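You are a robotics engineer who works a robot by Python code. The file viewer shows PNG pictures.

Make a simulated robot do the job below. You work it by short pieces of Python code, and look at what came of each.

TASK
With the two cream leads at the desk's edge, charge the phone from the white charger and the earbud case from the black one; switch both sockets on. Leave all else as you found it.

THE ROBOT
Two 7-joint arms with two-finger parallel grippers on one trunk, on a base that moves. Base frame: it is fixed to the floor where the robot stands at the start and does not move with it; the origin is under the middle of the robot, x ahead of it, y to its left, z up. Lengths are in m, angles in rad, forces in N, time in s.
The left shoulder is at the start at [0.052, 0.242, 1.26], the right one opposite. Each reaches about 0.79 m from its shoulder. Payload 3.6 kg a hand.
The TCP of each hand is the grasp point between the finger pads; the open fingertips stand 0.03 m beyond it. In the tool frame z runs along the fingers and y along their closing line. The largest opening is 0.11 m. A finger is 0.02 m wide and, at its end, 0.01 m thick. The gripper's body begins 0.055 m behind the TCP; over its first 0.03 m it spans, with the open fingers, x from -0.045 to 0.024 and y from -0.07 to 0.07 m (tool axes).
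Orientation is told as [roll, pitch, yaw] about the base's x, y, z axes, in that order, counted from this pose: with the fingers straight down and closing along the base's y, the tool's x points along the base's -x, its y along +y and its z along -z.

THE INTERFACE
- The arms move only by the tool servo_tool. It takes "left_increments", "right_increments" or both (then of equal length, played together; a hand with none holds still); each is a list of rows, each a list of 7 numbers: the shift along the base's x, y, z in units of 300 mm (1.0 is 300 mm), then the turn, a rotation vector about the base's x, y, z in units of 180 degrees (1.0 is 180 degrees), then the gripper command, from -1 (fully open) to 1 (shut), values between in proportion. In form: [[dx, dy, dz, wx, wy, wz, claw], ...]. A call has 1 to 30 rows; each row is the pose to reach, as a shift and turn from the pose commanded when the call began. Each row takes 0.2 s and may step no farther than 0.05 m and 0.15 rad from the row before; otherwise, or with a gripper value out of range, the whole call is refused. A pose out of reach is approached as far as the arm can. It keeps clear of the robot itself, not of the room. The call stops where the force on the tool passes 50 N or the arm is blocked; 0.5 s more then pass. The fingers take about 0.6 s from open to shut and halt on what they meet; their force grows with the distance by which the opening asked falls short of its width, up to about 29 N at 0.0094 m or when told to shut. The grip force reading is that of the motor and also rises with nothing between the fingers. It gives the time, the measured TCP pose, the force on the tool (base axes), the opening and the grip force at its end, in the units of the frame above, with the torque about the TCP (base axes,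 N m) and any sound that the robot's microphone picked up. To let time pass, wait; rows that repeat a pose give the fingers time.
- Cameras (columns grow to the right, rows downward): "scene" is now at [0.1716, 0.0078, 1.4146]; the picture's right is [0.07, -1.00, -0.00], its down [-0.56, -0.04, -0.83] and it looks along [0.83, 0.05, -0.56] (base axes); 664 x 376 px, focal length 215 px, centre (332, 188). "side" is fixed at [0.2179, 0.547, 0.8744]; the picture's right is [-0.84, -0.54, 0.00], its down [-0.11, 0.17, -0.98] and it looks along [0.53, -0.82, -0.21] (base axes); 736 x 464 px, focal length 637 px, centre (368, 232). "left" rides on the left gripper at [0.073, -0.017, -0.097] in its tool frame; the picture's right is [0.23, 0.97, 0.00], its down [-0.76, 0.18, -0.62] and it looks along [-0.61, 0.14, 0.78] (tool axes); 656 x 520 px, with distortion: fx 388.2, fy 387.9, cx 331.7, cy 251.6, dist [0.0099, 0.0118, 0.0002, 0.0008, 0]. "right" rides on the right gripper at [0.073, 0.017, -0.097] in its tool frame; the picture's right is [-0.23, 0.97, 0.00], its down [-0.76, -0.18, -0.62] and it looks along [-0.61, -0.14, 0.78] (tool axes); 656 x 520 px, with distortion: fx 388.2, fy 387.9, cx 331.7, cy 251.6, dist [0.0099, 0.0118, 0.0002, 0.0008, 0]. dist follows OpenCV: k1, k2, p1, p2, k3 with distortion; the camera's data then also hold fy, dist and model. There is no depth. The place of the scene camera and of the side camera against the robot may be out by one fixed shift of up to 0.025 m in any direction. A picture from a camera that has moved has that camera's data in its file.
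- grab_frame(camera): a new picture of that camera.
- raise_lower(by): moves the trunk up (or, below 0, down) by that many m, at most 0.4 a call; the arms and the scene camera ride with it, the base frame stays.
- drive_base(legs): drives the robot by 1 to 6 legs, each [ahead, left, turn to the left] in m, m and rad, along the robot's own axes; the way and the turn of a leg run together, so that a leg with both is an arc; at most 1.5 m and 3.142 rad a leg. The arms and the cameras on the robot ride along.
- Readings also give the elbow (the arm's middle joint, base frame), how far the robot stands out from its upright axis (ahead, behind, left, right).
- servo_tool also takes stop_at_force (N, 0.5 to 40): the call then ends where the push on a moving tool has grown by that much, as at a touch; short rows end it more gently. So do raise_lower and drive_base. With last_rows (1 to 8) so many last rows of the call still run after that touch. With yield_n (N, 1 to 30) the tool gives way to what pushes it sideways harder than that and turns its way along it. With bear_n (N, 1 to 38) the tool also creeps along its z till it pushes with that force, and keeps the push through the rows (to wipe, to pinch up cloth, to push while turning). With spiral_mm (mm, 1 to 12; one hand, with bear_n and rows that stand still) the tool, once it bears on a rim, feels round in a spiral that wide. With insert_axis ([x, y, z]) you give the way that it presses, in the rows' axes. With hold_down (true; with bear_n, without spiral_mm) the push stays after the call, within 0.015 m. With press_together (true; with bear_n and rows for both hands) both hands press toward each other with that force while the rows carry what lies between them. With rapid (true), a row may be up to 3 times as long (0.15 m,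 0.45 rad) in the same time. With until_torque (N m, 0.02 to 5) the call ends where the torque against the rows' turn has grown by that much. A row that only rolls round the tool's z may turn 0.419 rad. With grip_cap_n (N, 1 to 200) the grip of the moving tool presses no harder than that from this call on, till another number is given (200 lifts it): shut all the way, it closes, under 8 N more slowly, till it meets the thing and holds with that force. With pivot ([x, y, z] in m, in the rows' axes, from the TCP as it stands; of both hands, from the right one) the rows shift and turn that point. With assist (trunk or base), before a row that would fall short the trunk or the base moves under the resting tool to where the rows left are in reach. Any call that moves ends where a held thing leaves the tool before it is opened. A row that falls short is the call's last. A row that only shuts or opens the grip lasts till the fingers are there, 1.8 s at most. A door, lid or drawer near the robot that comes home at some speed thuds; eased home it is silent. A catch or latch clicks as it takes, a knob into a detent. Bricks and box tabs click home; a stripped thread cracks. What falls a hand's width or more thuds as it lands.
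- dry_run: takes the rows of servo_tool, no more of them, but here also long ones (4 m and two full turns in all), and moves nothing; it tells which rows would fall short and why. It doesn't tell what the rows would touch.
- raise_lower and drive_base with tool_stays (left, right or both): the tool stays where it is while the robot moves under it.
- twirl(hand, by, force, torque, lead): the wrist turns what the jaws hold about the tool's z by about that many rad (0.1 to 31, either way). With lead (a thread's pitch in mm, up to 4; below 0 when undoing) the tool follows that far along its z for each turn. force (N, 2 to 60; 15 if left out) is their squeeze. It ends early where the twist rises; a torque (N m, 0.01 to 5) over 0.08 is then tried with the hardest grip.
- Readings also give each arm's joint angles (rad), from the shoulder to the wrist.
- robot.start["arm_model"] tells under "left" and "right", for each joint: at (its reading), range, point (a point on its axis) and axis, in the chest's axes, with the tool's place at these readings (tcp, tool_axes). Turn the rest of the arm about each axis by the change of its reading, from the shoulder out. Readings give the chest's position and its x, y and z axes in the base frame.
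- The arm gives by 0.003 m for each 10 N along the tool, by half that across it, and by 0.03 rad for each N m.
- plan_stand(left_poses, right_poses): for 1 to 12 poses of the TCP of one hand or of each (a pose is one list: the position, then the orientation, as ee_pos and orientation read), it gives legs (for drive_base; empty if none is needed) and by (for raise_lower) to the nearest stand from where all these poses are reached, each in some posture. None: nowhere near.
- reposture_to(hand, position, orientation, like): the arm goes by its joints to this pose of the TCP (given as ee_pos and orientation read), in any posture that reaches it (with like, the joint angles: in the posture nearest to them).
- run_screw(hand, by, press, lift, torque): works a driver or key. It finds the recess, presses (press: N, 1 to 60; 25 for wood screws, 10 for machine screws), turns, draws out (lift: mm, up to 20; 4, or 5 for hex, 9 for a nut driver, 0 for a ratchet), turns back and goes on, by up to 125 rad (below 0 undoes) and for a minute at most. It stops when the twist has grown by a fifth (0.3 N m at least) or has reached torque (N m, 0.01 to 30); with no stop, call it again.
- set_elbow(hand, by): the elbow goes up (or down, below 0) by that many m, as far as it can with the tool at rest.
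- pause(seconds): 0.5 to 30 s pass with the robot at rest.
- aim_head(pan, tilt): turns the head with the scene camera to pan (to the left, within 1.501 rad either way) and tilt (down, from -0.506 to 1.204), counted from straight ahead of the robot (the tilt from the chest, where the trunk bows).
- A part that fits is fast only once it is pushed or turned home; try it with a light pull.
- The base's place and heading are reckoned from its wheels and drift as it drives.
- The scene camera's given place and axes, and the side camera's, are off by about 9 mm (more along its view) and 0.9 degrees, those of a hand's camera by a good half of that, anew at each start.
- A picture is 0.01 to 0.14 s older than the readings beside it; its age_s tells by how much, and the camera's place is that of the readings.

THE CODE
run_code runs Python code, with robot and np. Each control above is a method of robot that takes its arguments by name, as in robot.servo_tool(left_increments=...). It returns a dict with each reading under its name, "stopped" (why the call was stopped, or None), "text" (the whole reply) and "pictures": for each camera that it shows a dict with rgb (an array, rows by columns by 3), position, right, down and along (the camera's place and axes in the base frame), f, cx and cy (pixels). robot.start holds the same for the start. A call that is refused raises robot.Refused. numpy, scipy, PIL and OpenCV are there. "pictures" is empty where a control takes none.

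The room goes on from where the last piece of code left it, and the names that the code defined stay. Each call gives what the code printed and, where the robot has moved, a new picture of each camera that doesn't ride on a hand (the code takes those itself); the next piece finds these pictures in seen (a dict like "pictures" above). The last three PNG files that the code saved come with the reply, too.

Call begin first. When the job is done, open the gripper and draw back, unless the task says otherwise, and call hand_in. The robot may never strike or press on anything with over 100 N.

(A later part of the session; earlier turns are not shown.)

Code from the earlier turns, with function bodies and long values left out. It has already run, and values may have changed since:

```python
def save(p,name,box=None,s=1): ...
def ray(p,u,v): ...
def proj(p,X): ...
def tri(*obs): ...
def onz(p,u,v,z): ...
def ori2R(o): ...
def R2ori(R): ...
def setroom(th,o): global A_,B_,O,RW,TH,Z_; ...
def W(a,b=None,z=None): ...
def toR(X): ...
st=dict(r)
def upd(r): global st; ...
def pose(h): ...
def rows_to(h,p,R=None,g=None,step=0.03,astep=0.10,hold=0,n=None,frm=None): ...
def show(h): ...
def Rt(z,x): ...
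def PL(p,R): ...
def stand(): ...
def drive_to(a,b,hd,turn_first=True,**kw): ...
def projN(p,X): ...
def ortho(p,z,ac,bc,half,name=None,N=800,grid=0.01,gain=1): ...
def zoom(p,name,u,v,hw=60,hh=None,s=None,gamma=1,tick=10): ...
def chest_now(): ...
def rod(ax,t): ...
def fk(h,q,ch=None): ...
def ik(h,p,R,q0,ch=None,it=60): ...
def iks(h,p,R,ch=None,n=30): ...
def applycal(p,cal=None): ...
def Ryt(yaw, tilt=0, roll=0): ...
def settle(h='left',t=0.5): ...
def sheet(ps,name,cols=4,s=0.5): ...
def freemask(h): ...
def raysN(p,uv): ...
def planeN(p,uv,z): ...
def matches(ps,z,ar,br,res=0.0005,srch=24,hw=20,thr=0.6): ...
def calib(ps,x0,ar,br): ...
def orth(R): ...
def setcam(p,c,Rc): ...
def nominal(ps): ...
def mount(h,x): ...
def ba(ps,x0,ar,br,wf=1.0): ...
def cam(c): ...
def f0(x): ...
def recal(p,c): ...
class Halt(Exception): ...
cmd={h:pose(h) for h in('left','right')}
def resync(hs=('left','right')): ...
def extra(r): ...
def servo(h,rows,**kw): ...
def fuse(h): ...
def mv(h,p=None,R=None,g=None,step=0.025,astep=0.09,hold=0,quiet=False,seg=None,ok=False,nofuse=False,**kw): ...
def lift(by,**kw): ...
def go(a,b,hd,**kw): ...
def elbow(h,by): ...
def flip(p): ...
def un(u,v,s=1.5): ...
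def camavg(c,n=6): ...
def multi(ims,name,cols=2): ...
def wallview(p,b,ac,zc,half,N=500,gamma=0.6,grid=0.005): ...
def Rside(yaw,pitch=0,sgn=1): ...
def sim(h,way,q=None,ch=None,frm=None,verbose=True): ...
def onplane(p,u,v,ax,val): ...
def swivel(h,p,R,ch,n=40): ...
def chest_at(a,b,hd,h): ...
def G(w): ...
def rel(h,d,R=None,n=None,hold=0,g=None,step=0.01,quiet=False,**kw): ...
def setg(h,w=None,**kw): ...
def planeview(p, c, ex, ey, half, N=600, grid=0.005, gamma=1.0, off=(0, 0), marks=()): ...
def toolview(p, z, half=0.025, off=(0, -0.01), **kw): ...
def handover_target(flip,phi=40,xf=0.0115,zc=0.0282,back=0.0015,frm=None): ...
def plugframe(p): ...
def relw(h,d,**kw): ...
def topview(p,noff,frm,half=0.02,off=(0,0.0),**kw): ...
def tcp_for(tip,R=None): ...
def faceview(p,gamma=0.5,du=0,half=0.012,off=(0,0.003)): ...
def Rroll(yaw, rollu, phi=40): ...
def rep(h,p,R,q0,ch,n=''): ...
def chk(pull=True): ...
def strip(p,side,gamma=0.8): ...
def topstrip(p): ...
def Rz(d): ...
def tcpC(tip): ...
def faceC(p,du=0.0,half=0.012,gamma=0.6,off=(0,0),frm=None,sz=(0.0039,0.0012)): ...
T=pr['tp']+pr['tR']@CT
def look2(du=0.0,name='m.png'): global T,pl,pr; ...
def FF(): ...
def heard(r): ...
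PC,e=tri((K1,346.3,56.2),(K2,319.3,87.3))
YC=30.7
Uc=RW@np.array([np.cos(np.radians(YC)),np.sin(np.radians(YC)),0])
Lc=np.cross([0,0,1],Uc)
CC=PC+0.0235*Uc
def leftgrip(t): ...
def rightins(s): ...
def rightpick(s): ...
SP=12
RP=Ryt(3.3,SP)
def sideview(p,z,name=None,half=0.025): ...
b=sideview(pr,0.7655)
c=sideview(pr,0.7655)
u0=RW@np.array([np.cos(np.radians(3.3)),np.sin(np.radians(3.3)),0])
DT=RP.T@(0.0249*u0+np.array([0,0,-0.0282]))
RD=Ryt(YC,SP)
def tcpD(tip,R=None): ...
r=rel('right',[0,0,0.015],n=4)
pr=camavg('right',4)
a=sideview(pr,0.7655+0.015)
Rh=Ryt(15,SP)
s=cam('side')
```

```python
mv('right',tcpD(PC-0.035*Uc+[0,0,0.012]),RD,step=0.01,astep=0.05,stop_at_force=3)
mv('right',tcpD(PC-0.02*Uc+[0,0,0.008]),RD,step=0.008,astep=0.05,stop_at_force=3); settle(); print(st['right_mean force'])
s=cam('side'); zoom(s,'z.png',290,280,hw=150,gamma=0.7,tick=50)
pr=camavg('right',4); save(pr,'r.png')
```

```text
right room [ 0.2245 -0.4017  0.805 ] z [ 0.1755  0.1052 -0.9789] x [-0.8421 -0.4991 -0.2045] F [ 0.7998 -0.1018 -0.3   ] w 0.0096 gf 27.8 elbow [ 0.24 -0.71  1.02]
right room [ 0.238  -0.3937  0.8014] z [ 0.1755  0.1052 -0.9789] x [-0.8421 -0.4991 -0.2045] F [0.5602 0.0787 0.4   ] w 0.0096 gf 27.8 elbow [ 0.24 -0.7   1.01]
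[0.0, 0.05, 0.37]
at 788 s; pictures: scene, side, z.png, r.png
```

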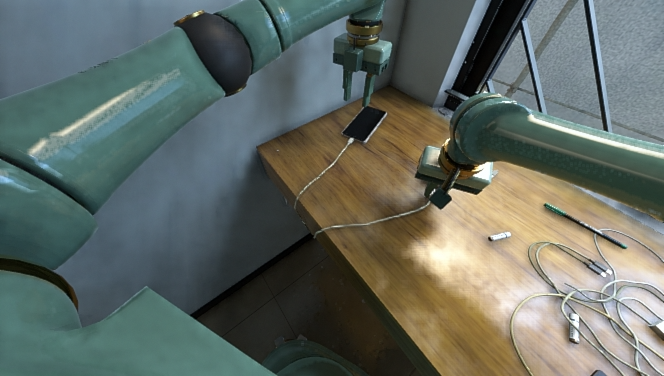

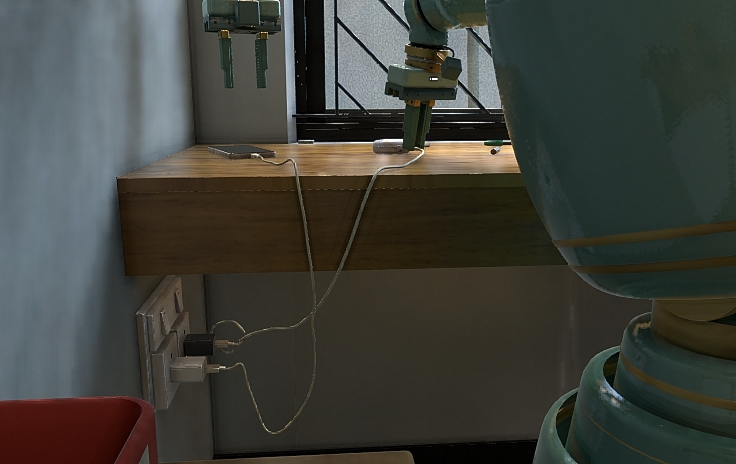

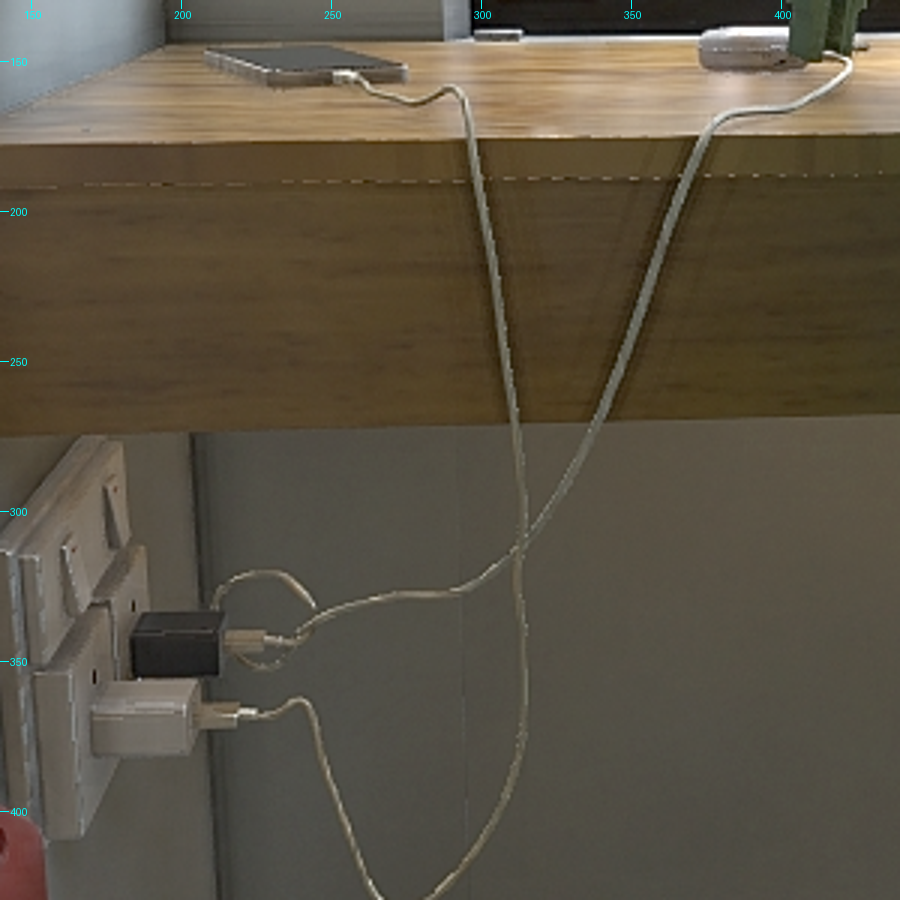

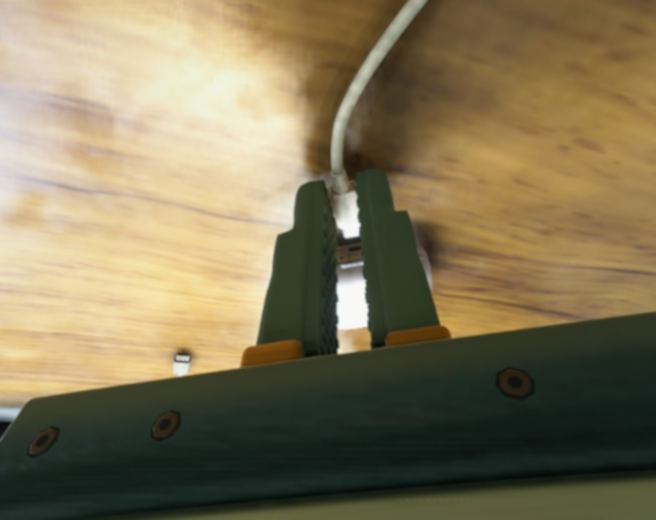

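```python
mv('right',tcpD(PC-0.03*Uc+[0,0,0.012]),RD,step=0.008)
mv('left',W(0.26,-0.20,0.88),Ryt(-158,5),step=0.015)
go(-0.27,-0.61,18,turn_first=True,tool_stays='both')
go(-0.245,-0.615,10.5,turn_first=True,tool_stays='both')
ql=np.array(st['left_joint angles']);qr=np.array(st['right_joint angles']);print(ql,qr)
pg,RG_=leftgrip(36); print(toR(pg))
sim('left',[(W(0.33,-0.29,0.86),Ryt(-152,25)),(pg+[0,0,0.04],RG_),(pg,RG_)])
sim('right',[(tcpD(PC+0.014*Uc),RD)])
```

```text
right room [ 0.2302 -0.4005  0.8051] z [ 0.1771  0.1061 -0.9784] x [-0.8417 -0.4989 -0.2065] F [-0.86   0.022 -0.3  ] w 0.0096 gf 28.0 elbow [ 0.24 -0.7   1.02]
left room [ 0.2588 -0.1984  0.8808] z [-0.0847 -0.0328 -0.9959] x [ 0.9247  0.3698 -0.0909] F [ 0.2002  0.0995 -0.4   ] w 0.0405 gf 0.0 elbow [-0.01 -0.17  1.04]
None (array([-0.2699, -0.6095]), np.float64(18.22146183555903)) [0.74, 0.317, 0.447, 0.307]
left room [ 0.2594 -0.199   0.8809] z [-0.0807 -0.0374 -0.996 ] x [ 0.9215  0.3782 -0.0889] F [-0.1794  0.2604 -0.5   ] w 0.0405 gf 0.0 elbow [-0.01 -0.13  1.03]
right room [ 0.2285 -0.3975  0.8061] z [ 0.1759  0.1064 -0.9787] x [-0.8399 -0.5023 -0.2055] F [ 0.6192 -0.3414  0.3   ] w 0.0096 gf 28.0 elbow [ 0.21 -0.71  1.01]
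None (array([-0.2431, -0.6138]), np.float64(10.715714719345245)) [0.676, 0.328, 0.535, 0.301]
left room [ 0.2597 -0.1994  0.8813] z [-0.0745 -0.037  -0.9965] x [ 0.9223  0.3774 -0.0829] F [ 0.1991 -0.4005  0.    ] w 0.0405 gf 0.1 elbow [ 0.   -0.1   1.03]
right room [ 0.2296 -0.3994  0.8069] z [ 0.1788  0.1072 -0.978 ] x [-0.8389 -0.5029 -0.2085] F [-0.2199  0.0405 -1.    ] w 0.0096 gf 27.7 elbow [ 0.2  -0.71  1.01]
[ 1.649  0.867 -1.257  1.518  2.292 -2.224 -1.518] [ 1.674 -0.122 -1.607  1.372  1.742 -1.728  1.696]
[ 0.3065 -0.3534  0.7922]
err 0.0001 q [ 1.74  0.31 -1.42  0.68  2.65 -2.45 -1.49] sh [-0.17 -0.36  1.07] el [ 0.11 -0.23  1.04] wr [ 0.4  -0.25  1.03]
err 0.0 q [ 1.66  0.24 -1.43  0.68  2.83 -2.51 -1.3 ] sh [-0.17 -0.36  1.07] el [ 0.12 -0.25  1.01] wr [ 0.4  -0.3   0.99]
err 0.0001 q [ 1.59  0.19 -1.39  0.57  2.69 -2.44 -1.43] sh [-0.17 -0.36  1.07] el [ 0.12 -0.27  0.99] wr [ 0.4  -0.3   0.95]
err 0.0002 q [ 1.63 -0.22 -1.57  1.09  1.69 -1.67  1.49] sh [-0.08 -0.83  1.07] el [ 0.18 -0.68  1.  ] wr [ 0.23 -0.4   0.98]
at 796 s; pictures: scene, side
```

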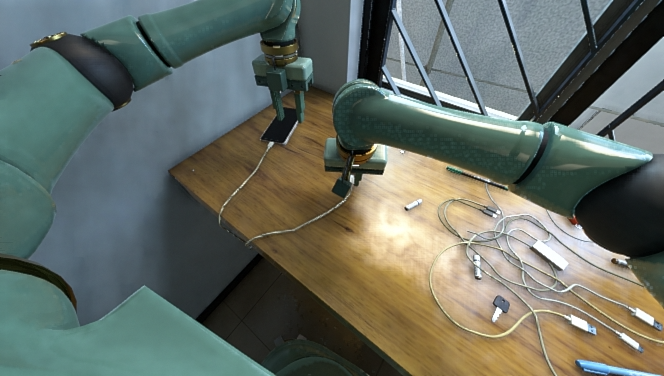

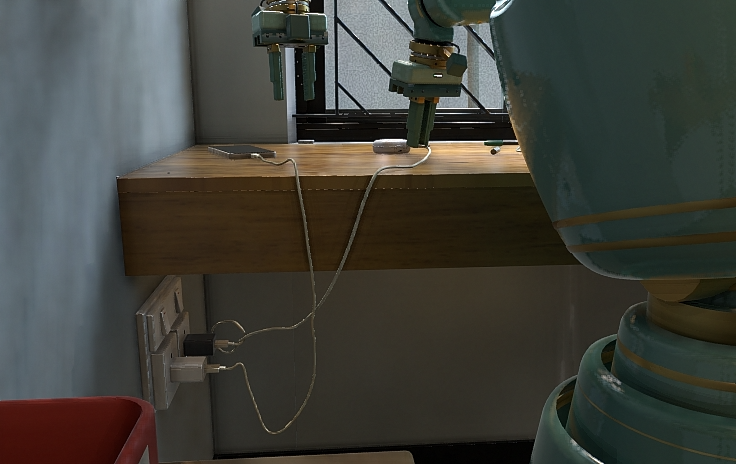

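```python
mv('left',W(0.32,-0.28,0.85),Ryt(-152,20),g=G(0.09),step=0.015,astep=0.06)
R32=Ryt(YC-180,32)
print(robot.dry_run(left_increments=rows_to('left',pg+[0,0,0.035],R32,n=5,frm=cmd['left']))['text'][:400])
mv('left',pg+[0,0,0.035],R32,step=0.012,astep=0.05,stop_at_force=4); settle()
print(st['left_joint angles'])
print(robot.dry_run(left_increments=rows_to('left',pg,RG_,n=5,frm=cmd['left']))['text'][:400])
pl=camavg('left',4); N1=pl; save(pl,'l.png')
planeview(pl,CC,-Lc,Uc,0.06,grid=0.005,gamma=0.9).save('o.png')
```

```text
left room [ 0.3197 -0.2784  0.8503] z [-0.3027 -0.1571 -0.9401] x [ 0.8306  0.4403 -0.341 ] F [ 0.4005  0.1991 -0.2   ] w 0.0896 gf 0.1 elbow [ 0.09 -0.2   1.02]
every row is in reach
left room [ 0.3047 -0.3536  0.8268] z [-0.4496 -0.2732 -0.8504] x [ 0.7301  0.4361 -0.5261] F [-0.3808 -0.3391  0.7   ] w 0.0896 gf 0.0 elbow [ 0.11 -0.23  1.01]
[1.656, 0.309, -1.422, 0.843, 2.705, -2.372, -1.321]
every row is in reach
at 805 s; pictures: scene, side, l.png, o.png
```

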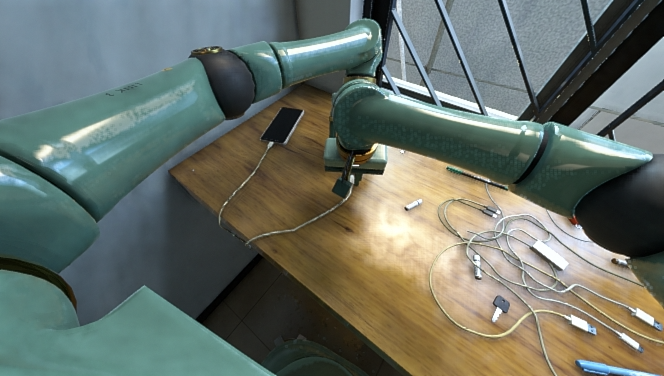

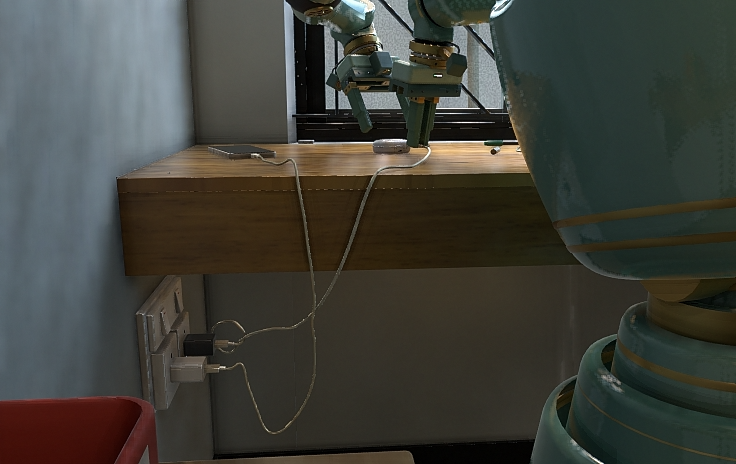

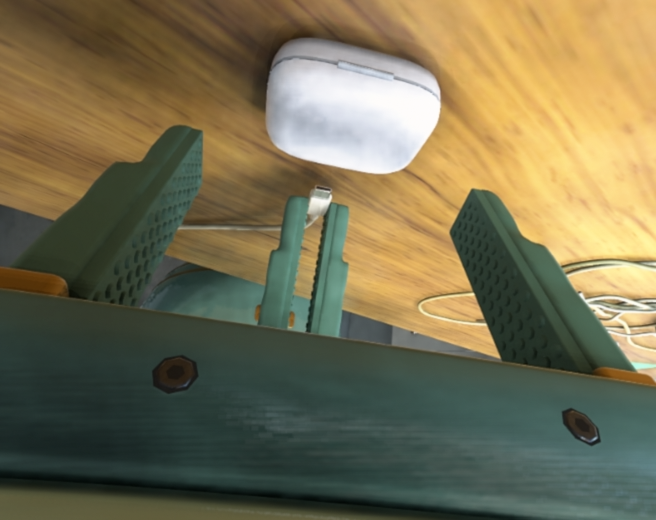

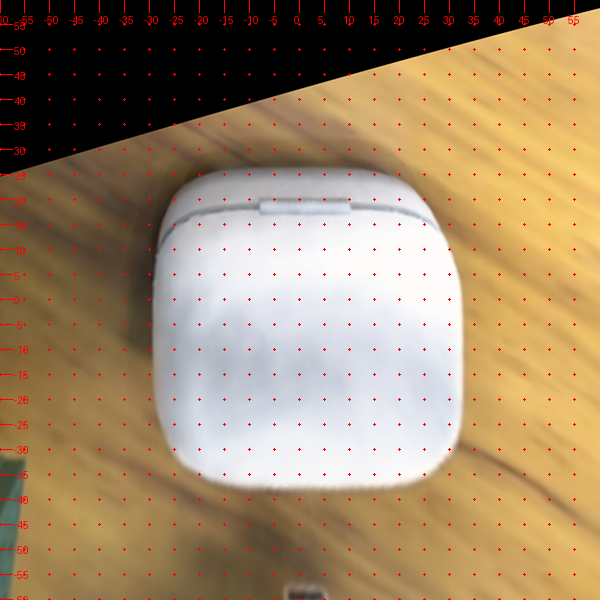

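```python
pg2=pg-0.0012*Lc-0.002*Uc
mv('left',pg2+[0,0,0.012],Ryt(YC-180,35),g=G(0.08),step=0.008,astep=0.04,stop_at_force=3)
mv('left',pg2,RG_,step=0.004,hold=1,stop_at_force=2.5); settle(); print(st['left_mean force'],st['left_joint angles'])
pl=camavg('left',4); N2=pl; save(pl,'l.png')
c=pl['tp']+pl['tR']@np.array([0.002,0,0.0235]); print(toR(c))
planeview(pl,c,-Lc,Uc,0.06,grid=0.005,gamma=0.9).save('o.png')
```

```text
left room [ 0.3053 -0.3566  0.8033] z [-0.4942 -0.2962 -0.8173] x [ 0.7025  0.4177 -0.5761] F [0.3009 0.3993 0.2   ] w 0.0798 gf 0.0 elbow [ 0.11 -0.25  1.  ]
left room [ 0.3059 -0.3562  0.7924] z [-0.5018 -0.2993 -0.8115] x [ 0.6984  0.4134 -0.5843] F [ 0.0799 -0.0602 -0.1   ] w 0.0798 gf 0.1 elbow [ 0.12 -0.26  0.99]
[0.5, -0.07, 0.34] [1.597, 0.204, -1.412, 0.609, 2.71, -2.426, -1.424]
[ 0.2957 -0.3596  0.7713]
at 807 s; pictures: scene, side, l.png, o.png
```

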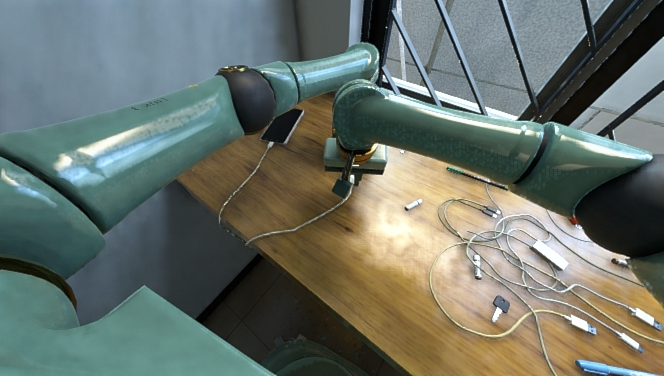

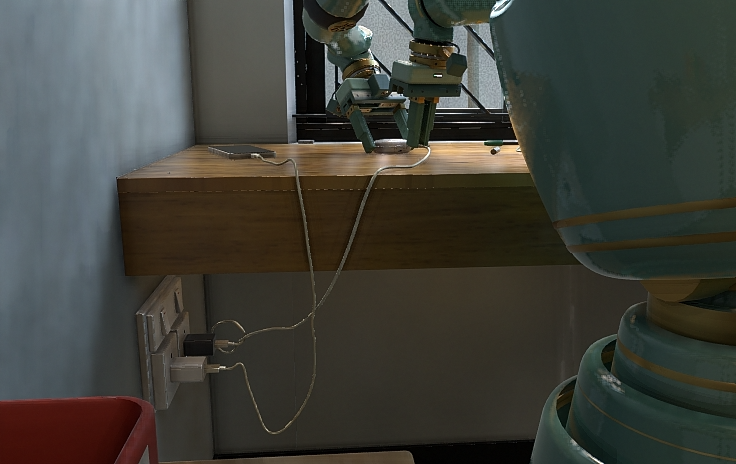

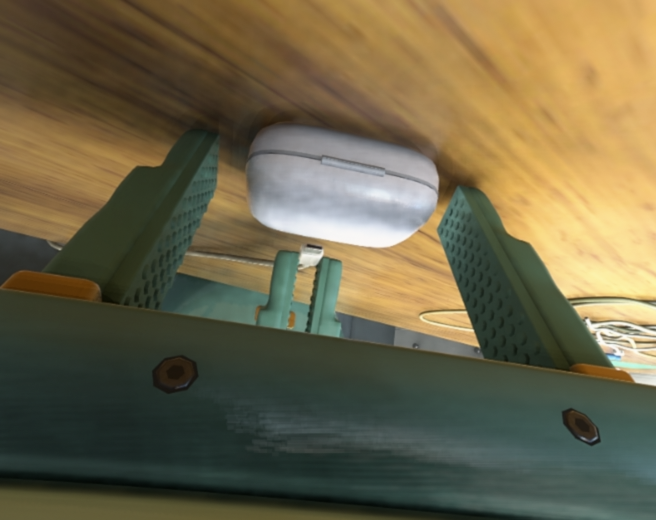

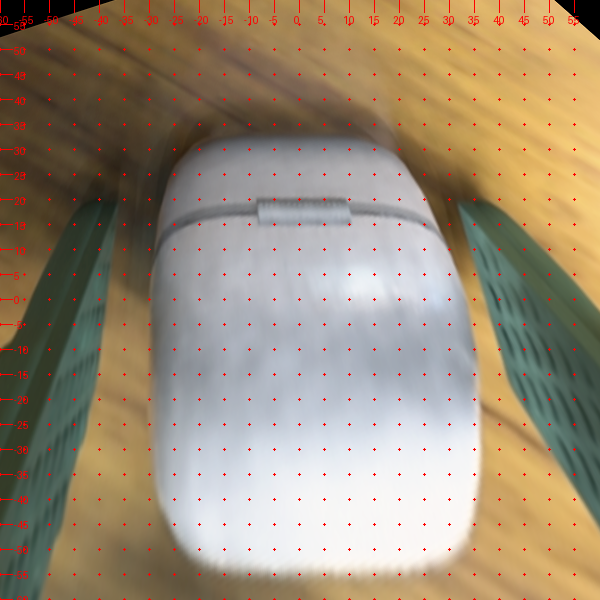

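```python
h,e=tri((N1,366,71),(N2,353,166)); print(toR(h),e,(h-c)@Uc,(h-c)@Lc)
relw('left',-0.0007*Lc-0.0015*Uc,n=2,hold=1)
setg('left',0.068); r=setg('left',None,grip_cap_n=6); heard(r); settle(); print(st['left_mean force'])
r=setg('left',None,grip_cap_n=200); heard(r); settle(); show('left'); print(st['left_mean force'],st['left_wrist_torque'])
pl=camavg('left',4); N3=pl; save(pl,'l.png')
c=pl['tp']+pl['tR']@np.array([0.002,0,0.0235]); print(toR(c))
planeview(pl,c,-Lc,Uc,0.06,grid=0.005,gamma=0.9).save('o.png')
```

```text
[ 0.3121 -0.351   0.7718] [0.0004, 0.0004] 0.01845657117437502 -0.0009850423805213347
left room [ 0.3044 -0.3554  0.7927] z [-0.5045 -0.3028 -0.8086] x [ 0.6954  0.4126 -0.5883] F [-0.2998  0.1007  0.3   ] w 0.0798 gf 0.0 elbow [ 0.11 -0.26  0.99]
left room [ 0.3045 -0.3555  0.7924] z [-0.5071 -0.3031 -0.8068] x [ 0.6939  0.4117 -0.5908] F [-0.1794  0.2604 -0.9   ] w 0.0677 gf 0.1 elbow [ 0.12 -0.26  0.99]
left room [ 0.3051 -0.3568  0.7918] z [-0.5095 -0.3022 -0.8057] x [ 0.6929  0.4111 -0.5924] F [-0.2593  0.3206 -0.3   ] w 0.0603 gf 6.4 elbow [ 0.12 -0.27  0.99]
[-0.3, -0.07, 0.2]
left room [ 0.3049 -0.3563  0.792 ] z [-0.5023 -0.2984 -0.8115] x [ 0.6963  0.4169 -0.5843] F [0.9005 0.198  0.    ] w 0.0598 gf 27.5 elbow [ 0.12 -0.26  0.99]
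left room [ 0.3048 -0.3564  0.792 ] z [-0.5047 -0.2959 -0.811 ] x [ 0.6975  0.4138 -0.5851] F [ 0.1007  0.2998 -0.3   ] w 0.0598 gf 27.3 elbow [ 0.12 -0.26  0.99]
[-0.15, -0.14, -0.37] [0.03, -0.04, -0.02]
[ 0.2945 -0.3618  0.7718]
at 812 s; pictures: scene, side, l.png, o.png
```

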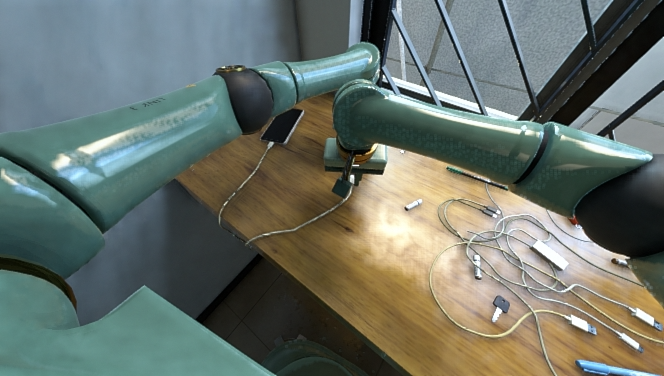

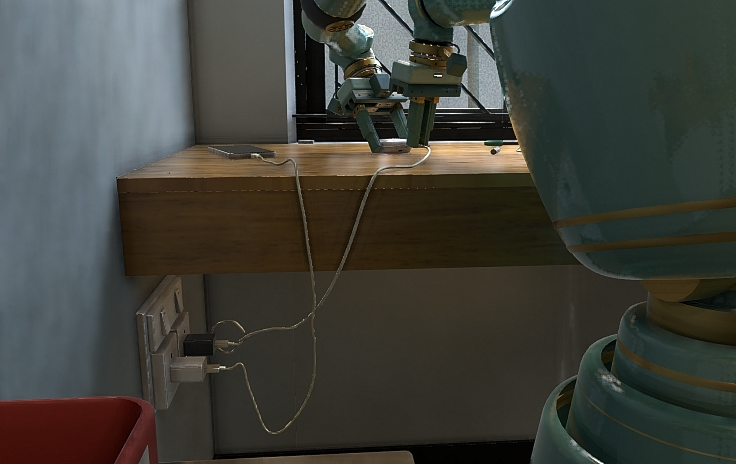

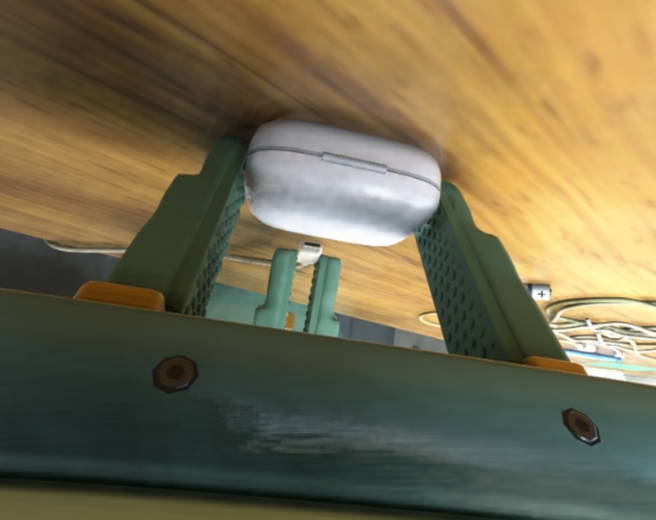

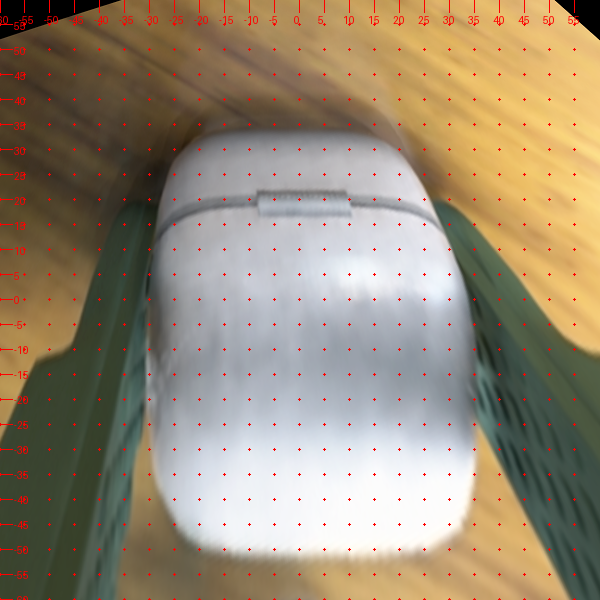

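```python
fD=RD.T@Uc; lD=RD.T@Lc; zD=RD.T@np.array([0,0,1.])
def faceD(p,du=0.0,half=0.012,gamma=0.6,off=(0,0),sz=(0.0040,0.0012)):
    tp,R=p['tp'],p['tR'];T=tp+R@(DT+du*fD);a,b=sz
    return planeview(p,T,-R@lD,R@zD,half,grid=0.002,gamma=gamma,off=off,marks=[[(-a,-b),(a,-b),(a,b),(-a,b),(-a,-b)]])
def FF():
    for h in ['left','right']:
        F=np.array(st[h+'_mean force']); print(h,'F(U,L,z)',np.round([F@Uc,F@Lc,F[2]],2),'tq',st[h+'_wrist_torque'],'w',st[h+'_width'],end=' | ')
    print()
def look3(du=0.0,name='m.png'):
    global pr,pl,T
    pr=camavg('right',5); pl=camavg('left',3)
    T=pr['tp']+pr['tR']@DT
    Tc=cmd['right'][0]+cmd['right'][1]@DT
    print('tip meas',np.round([(T-PC)@Uc,(T-PC)@Lc,T[2]],4),'cmd',np.round([(Tc-PC)@Uc,(Tc-PC)@Lc,Tc[2]],4))
    a=faceD(pr,du); b=zoom(pl,None,335,215,hw=150,s=2,tick=50)
    multi([a,b],name)
pl=camavg('left',6); u,v=proj(pl,pose('right')[0]+pose('right')[1]@DT); print(u,v); zoom(pl,'z.png',310,255,hw=30,gamma=0.7)
mv('right',tcpD(PC-0.018*Uc+[0,0,0.003]),RD,step=0.006,stop_at_force=2)
mv('right',tcpD(PC-0.012*Uc+[0,0,0.001]),RD,step=0.003,hold=1,stop_at_force=2); settle(); FF()
look3(0.010); Q1=pr
```

```text
312.5574903736769 249.02554079295766
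right room [ 0.2378 -0.3933  0.7936] z [ 0.178   0.1067 -0.9782] x [-0.839  -0.503  -0.2075] F [-0.7604 -0.1783  1.2   ] w 0.0096 gf 27.7 elbow [ 0.19 -0.7   1.  ]
right room [ 0.2442 -0.3914  0.7923] z [ 0.179   0.103  -0.9784] x [-0.8432 -0.4963 -0.2065] F [-1.2188  0.5428  0.2   ] w 0.0096 gf 27.8 elbow [ 0.2 -0.7  1. ]
left F(U,L,z) [ 0.43 -0.08 -0.05] tq [0.01, -0.02, -0.01] w 0.0598 | right F(U,L,z) [-0.06  0.34 -0.17] tq [0.02, 0.02, 0.04] w 0.0096 | 
tip meas [-0.0121 -0.0005  0.7645] cmd [-0.0121 -0.0004  0.765 ]
at 814 s; pictures: scene, side, z.png, m.png
```

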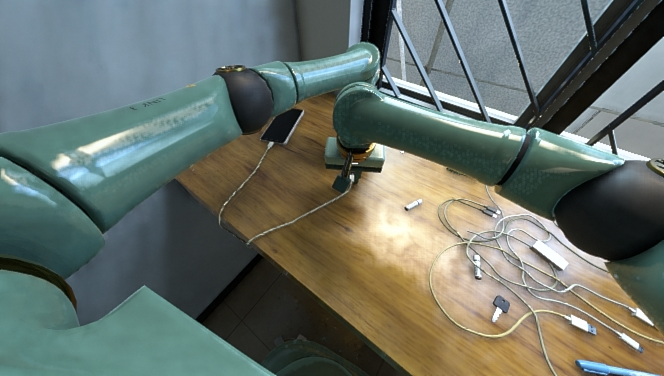

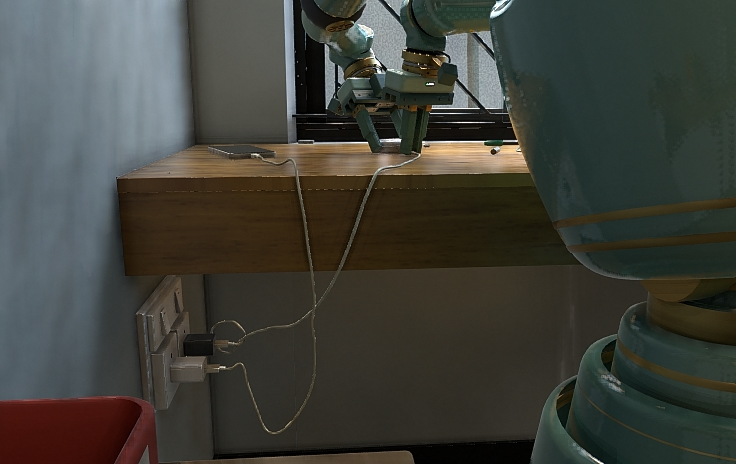

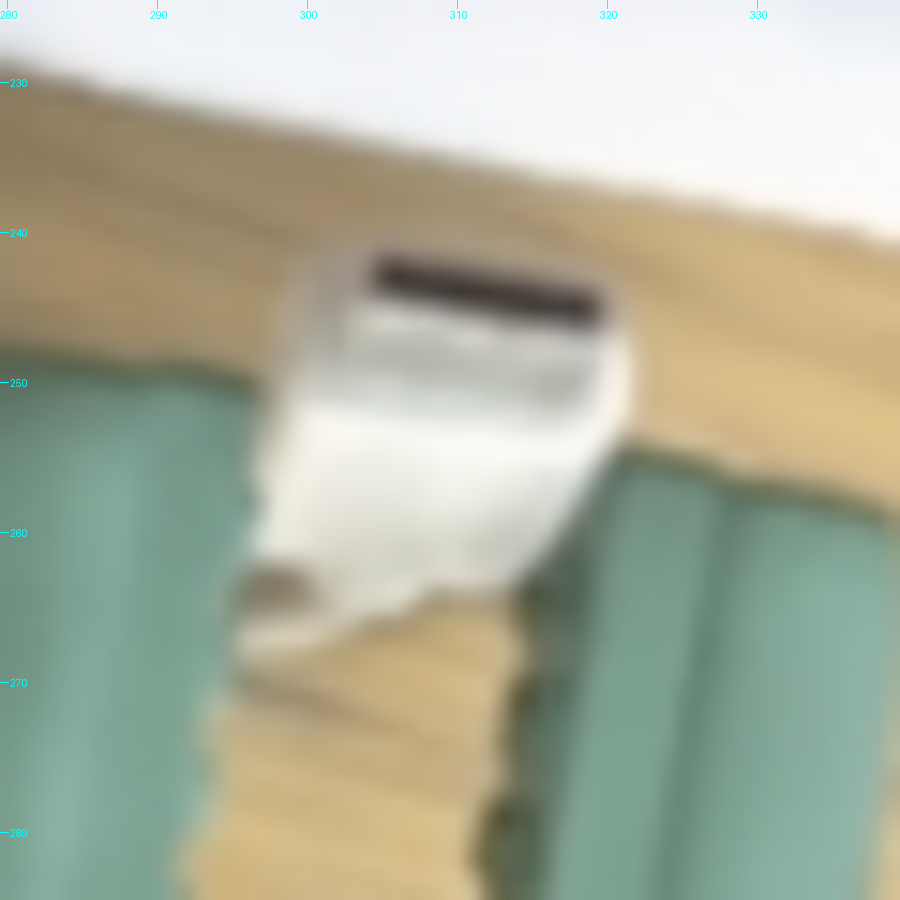

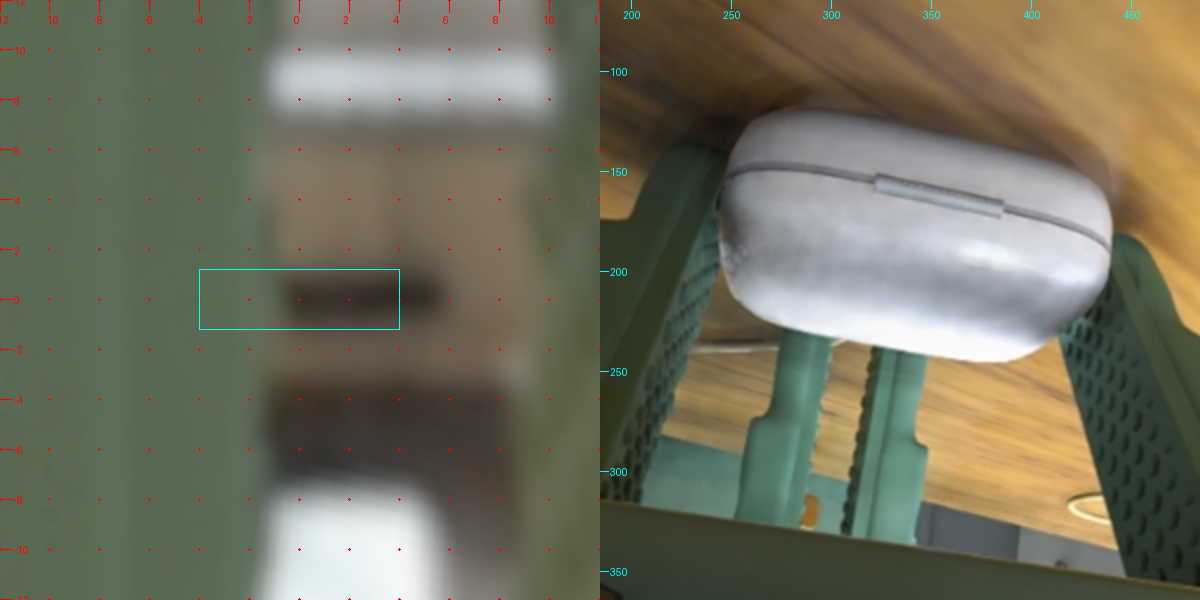

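```python
r=relw('right',-0.0016*Lc+0.007*Uc,n=4,hold=1,stop_at_force=2); print(r['stopped']); settle(); FF()
look3(0.003)
```

```text
right room [ 0.2509 -0.3875  0.794 ] z [ 0.1776  0.1073 -0.9782] x [-0.842  -0.4979 -0.2075] F [-1.6192  0.3437  1.9   ] w 0.0096 gf 27.7 elbow [ 0.19 -0.7   1.  ]
None
left F(U,L,z) [ 0.54 -0.46 -0.22] tq [-0.04, -0.04, 0.02] w 0.0598 | right F(U,L,z) [-0.73  0.91  1.07] tq [0.03, -0.04, -0.01] w 0.0096 | 
tip meas [-0.0055 -0.0018  0.7655] cmd [-0.0051 -0.002   0.765 ]
at 816 s; pictures: scene, side, m.png
```

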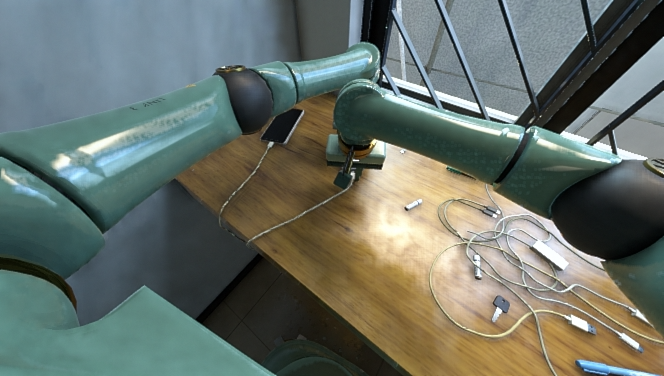

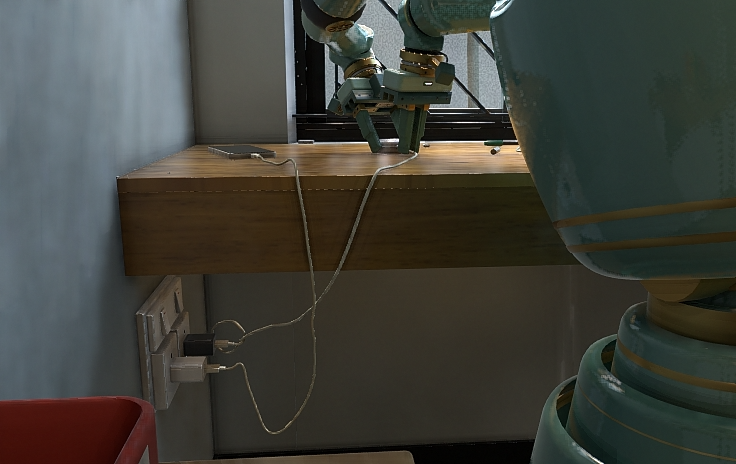

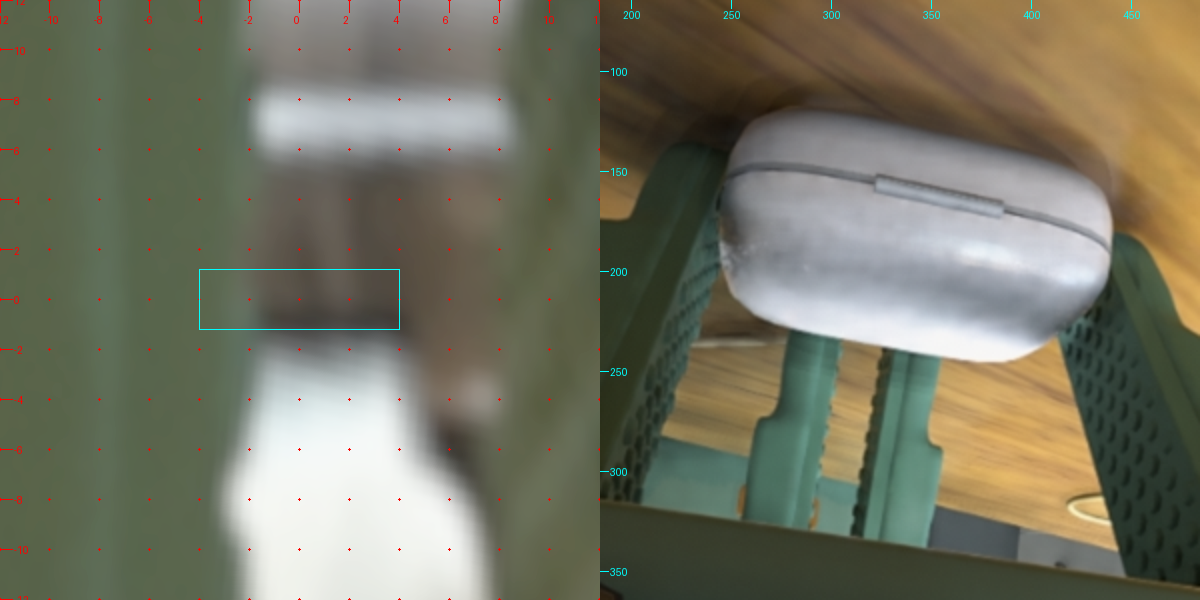

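```python
settle(t=2); FF()
r=relw('right',-0.002*Uc,n=2,hold=1); settle(t=2); FF()
look3(0.003)
s=cam('side'); zoom(s,'z.png',290,280,hw=150,gamma=0.7,tick=50)
```

```text
left F(U,L,z) [ 0.16 -0.32  0.07] tq [-0.03, -0.02, 0.01] w 0.0598 | right F(U,L,z) [-0.84  0.82  0.96] tq [0.01, -0.02, -0.03] w 0.0096 | 
right room [ 0.2488 -0.3883  0.7946] z [ 0.1809  0.1056 -0.9778] x [-0.8422 -0.4969 -0.2094] F [-1.0799  0.0625 -0.4   ] w 0.0096 gf 27.9 elbow [ 0.19 -0.7   1.  ]
left F(U,L,z) [0.13 0.03 0.  ] tq [0.02, -0.01, -0.01] w 0.0598 | right F(U,L,z) [-0.23  0.3   0.14] tq [0.06, 0.0, 0.0] w 0.0096 | 
tip meas [-0.0074 -0.0012  0.7655] cmd [-0.0071 -0.002   0.765 ]
at 821 s; pictures: scene, side, m.png, z.png
```

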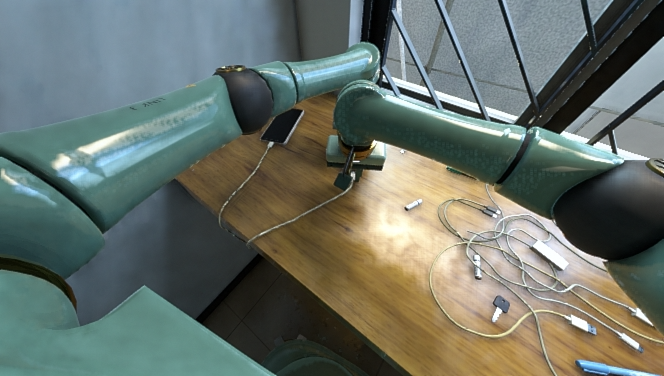

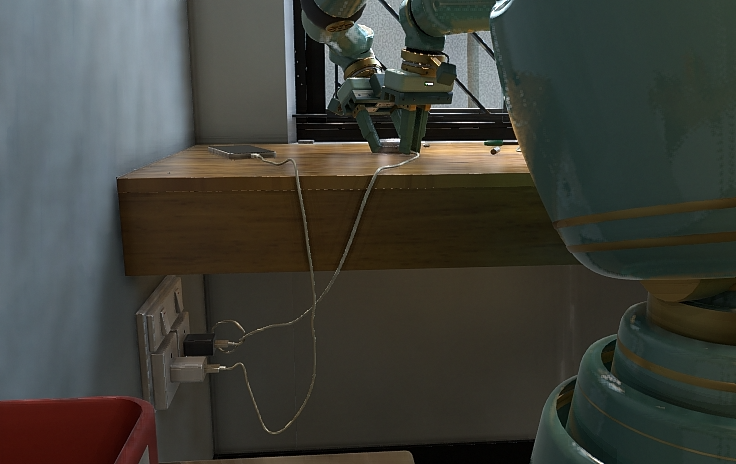

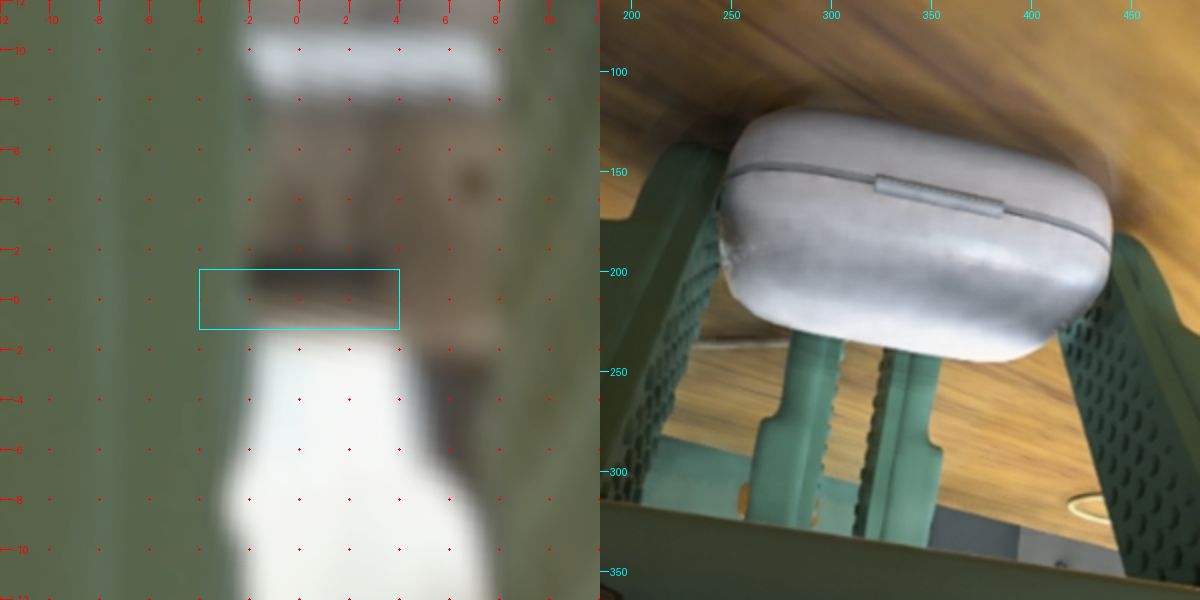

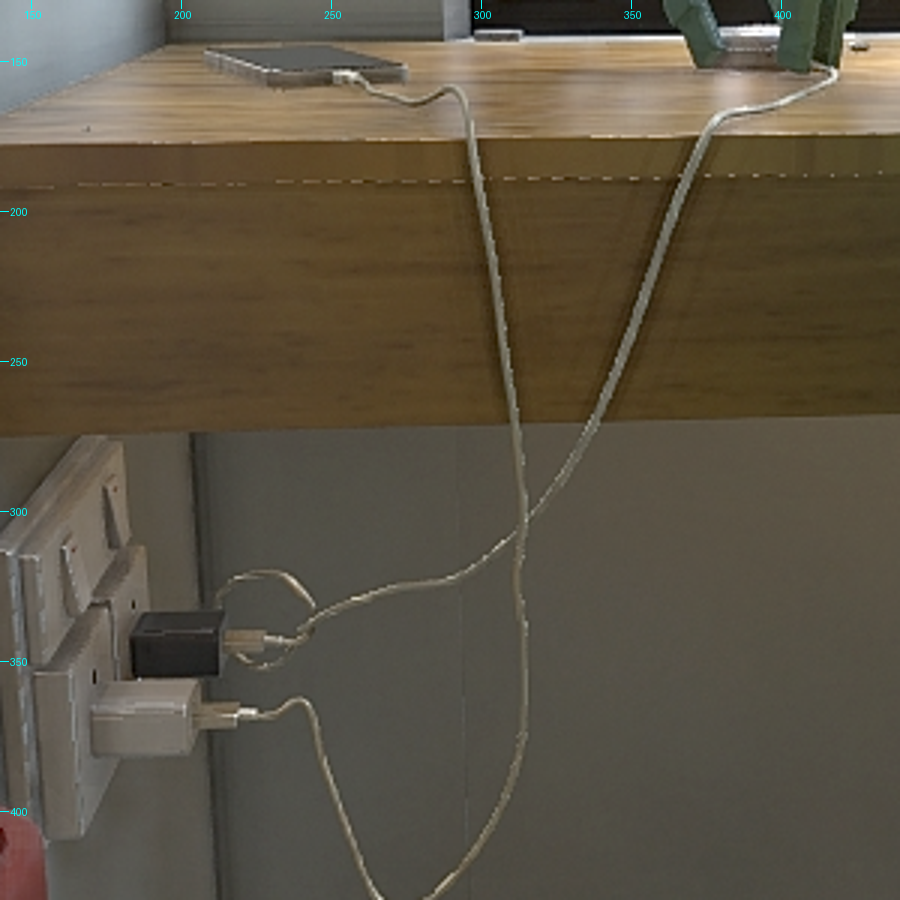

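```python
r=relw('right',0.0007*Lc+np.array([0,0,0.0012]),n=2,hold=1)
r=relw('right',0.0015*Uc,n=2,hold=1,stop_at_force=2); print(r['stopped']); settle(t=1.5); FF()
look3(0.0005)
```

```text
right room [ 0.2494 -0.3883  0.7943] z [ 0.1809  0.1056 -0.9778] x [-0.8422 -0.4969 -0.2094] F [-0.8588  0.522  -0.1   ] w 0.0096 gf 27.4 elbow [ 0.19 -0.69  1.  ]
right room [ 0.2501 -0.3883  0.7945] z [ 0.1809  0.1056 -0.9778] x [-0.8422 -0.4969 -0.2094] F [ 0.081   0.4398 -0.2   ] w 0.0096 gf 28.1 elbow [ 0.19 -0.69  1.  ]
None
left F(U,L,z) [-0.    0.09  0.01] tq [0.0, -0.01, 0.03] w 0.0598 | right F(U,L,z) [-0.32  0.39  0.13] tq [0.03, 0.01, 0.0] w 0.0096 | 
tip meas [-0.0062 -0.0012  0.7657] cmd [-0.0056 -0.0013  0.7662]
at 824 s; pictures: scene, side, m.png
```

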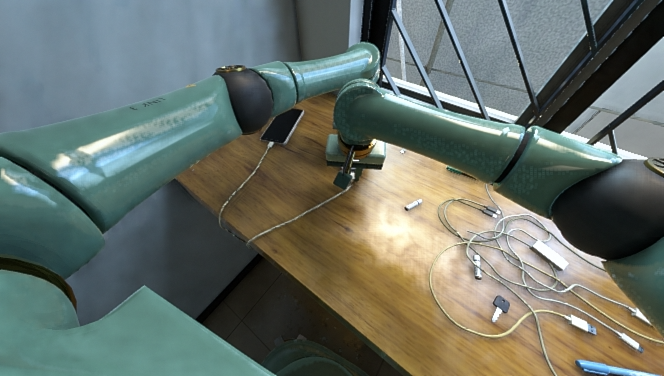

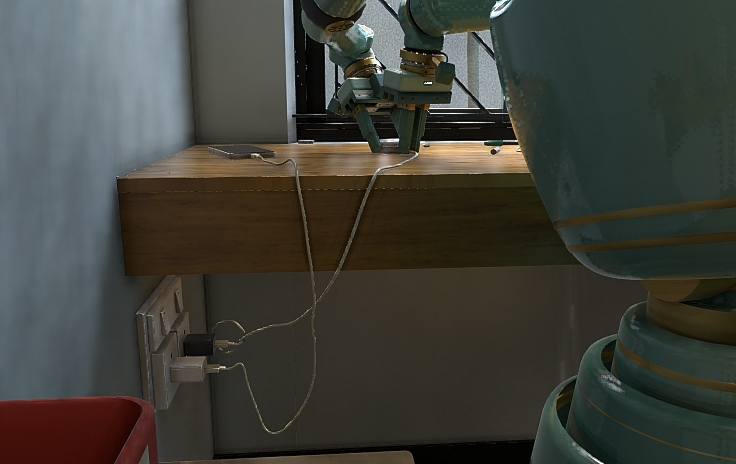

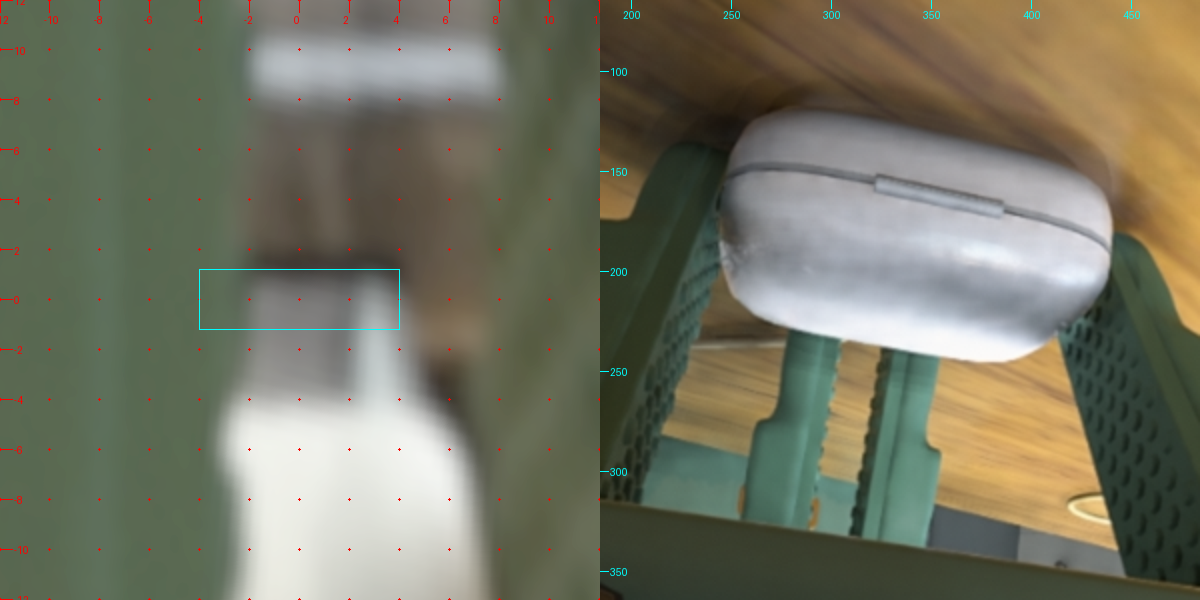

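```python
r=relw('right',0.0025*Uc+np.array([0,0,0.0003]),n=3,hold=2,stop_at_force=6); print(r['stopped']); heard(r); settle(t=1); FF()
look3(-0.001)
```

```text
right room [ 0.2517 -0.3864  0.7954] z [ 0.1758  0.1046 -0.9789] x [-0.8436 -0.4966 -0.2045] F [-1.883  -1.3357 -0.9   ] w 0.0096 gf 27.5 elbow [ 0.19 -0.69  1.  ]
None
left F(U,L,z) [1.8  0.7  0.93] tq [0.0, 0.03, -0.03] w 0.0598 | right F(U,L,z) [-2.09  0.25 -1.79] tq [0.05, 0.11, -0.02] w 0.0096 | 
tip meas [-0.0043 -0.0016  0.7664] cmd [-0.0031 -0.0013  0.7665]
at 826 s; pictures: scene, side, m.png
```

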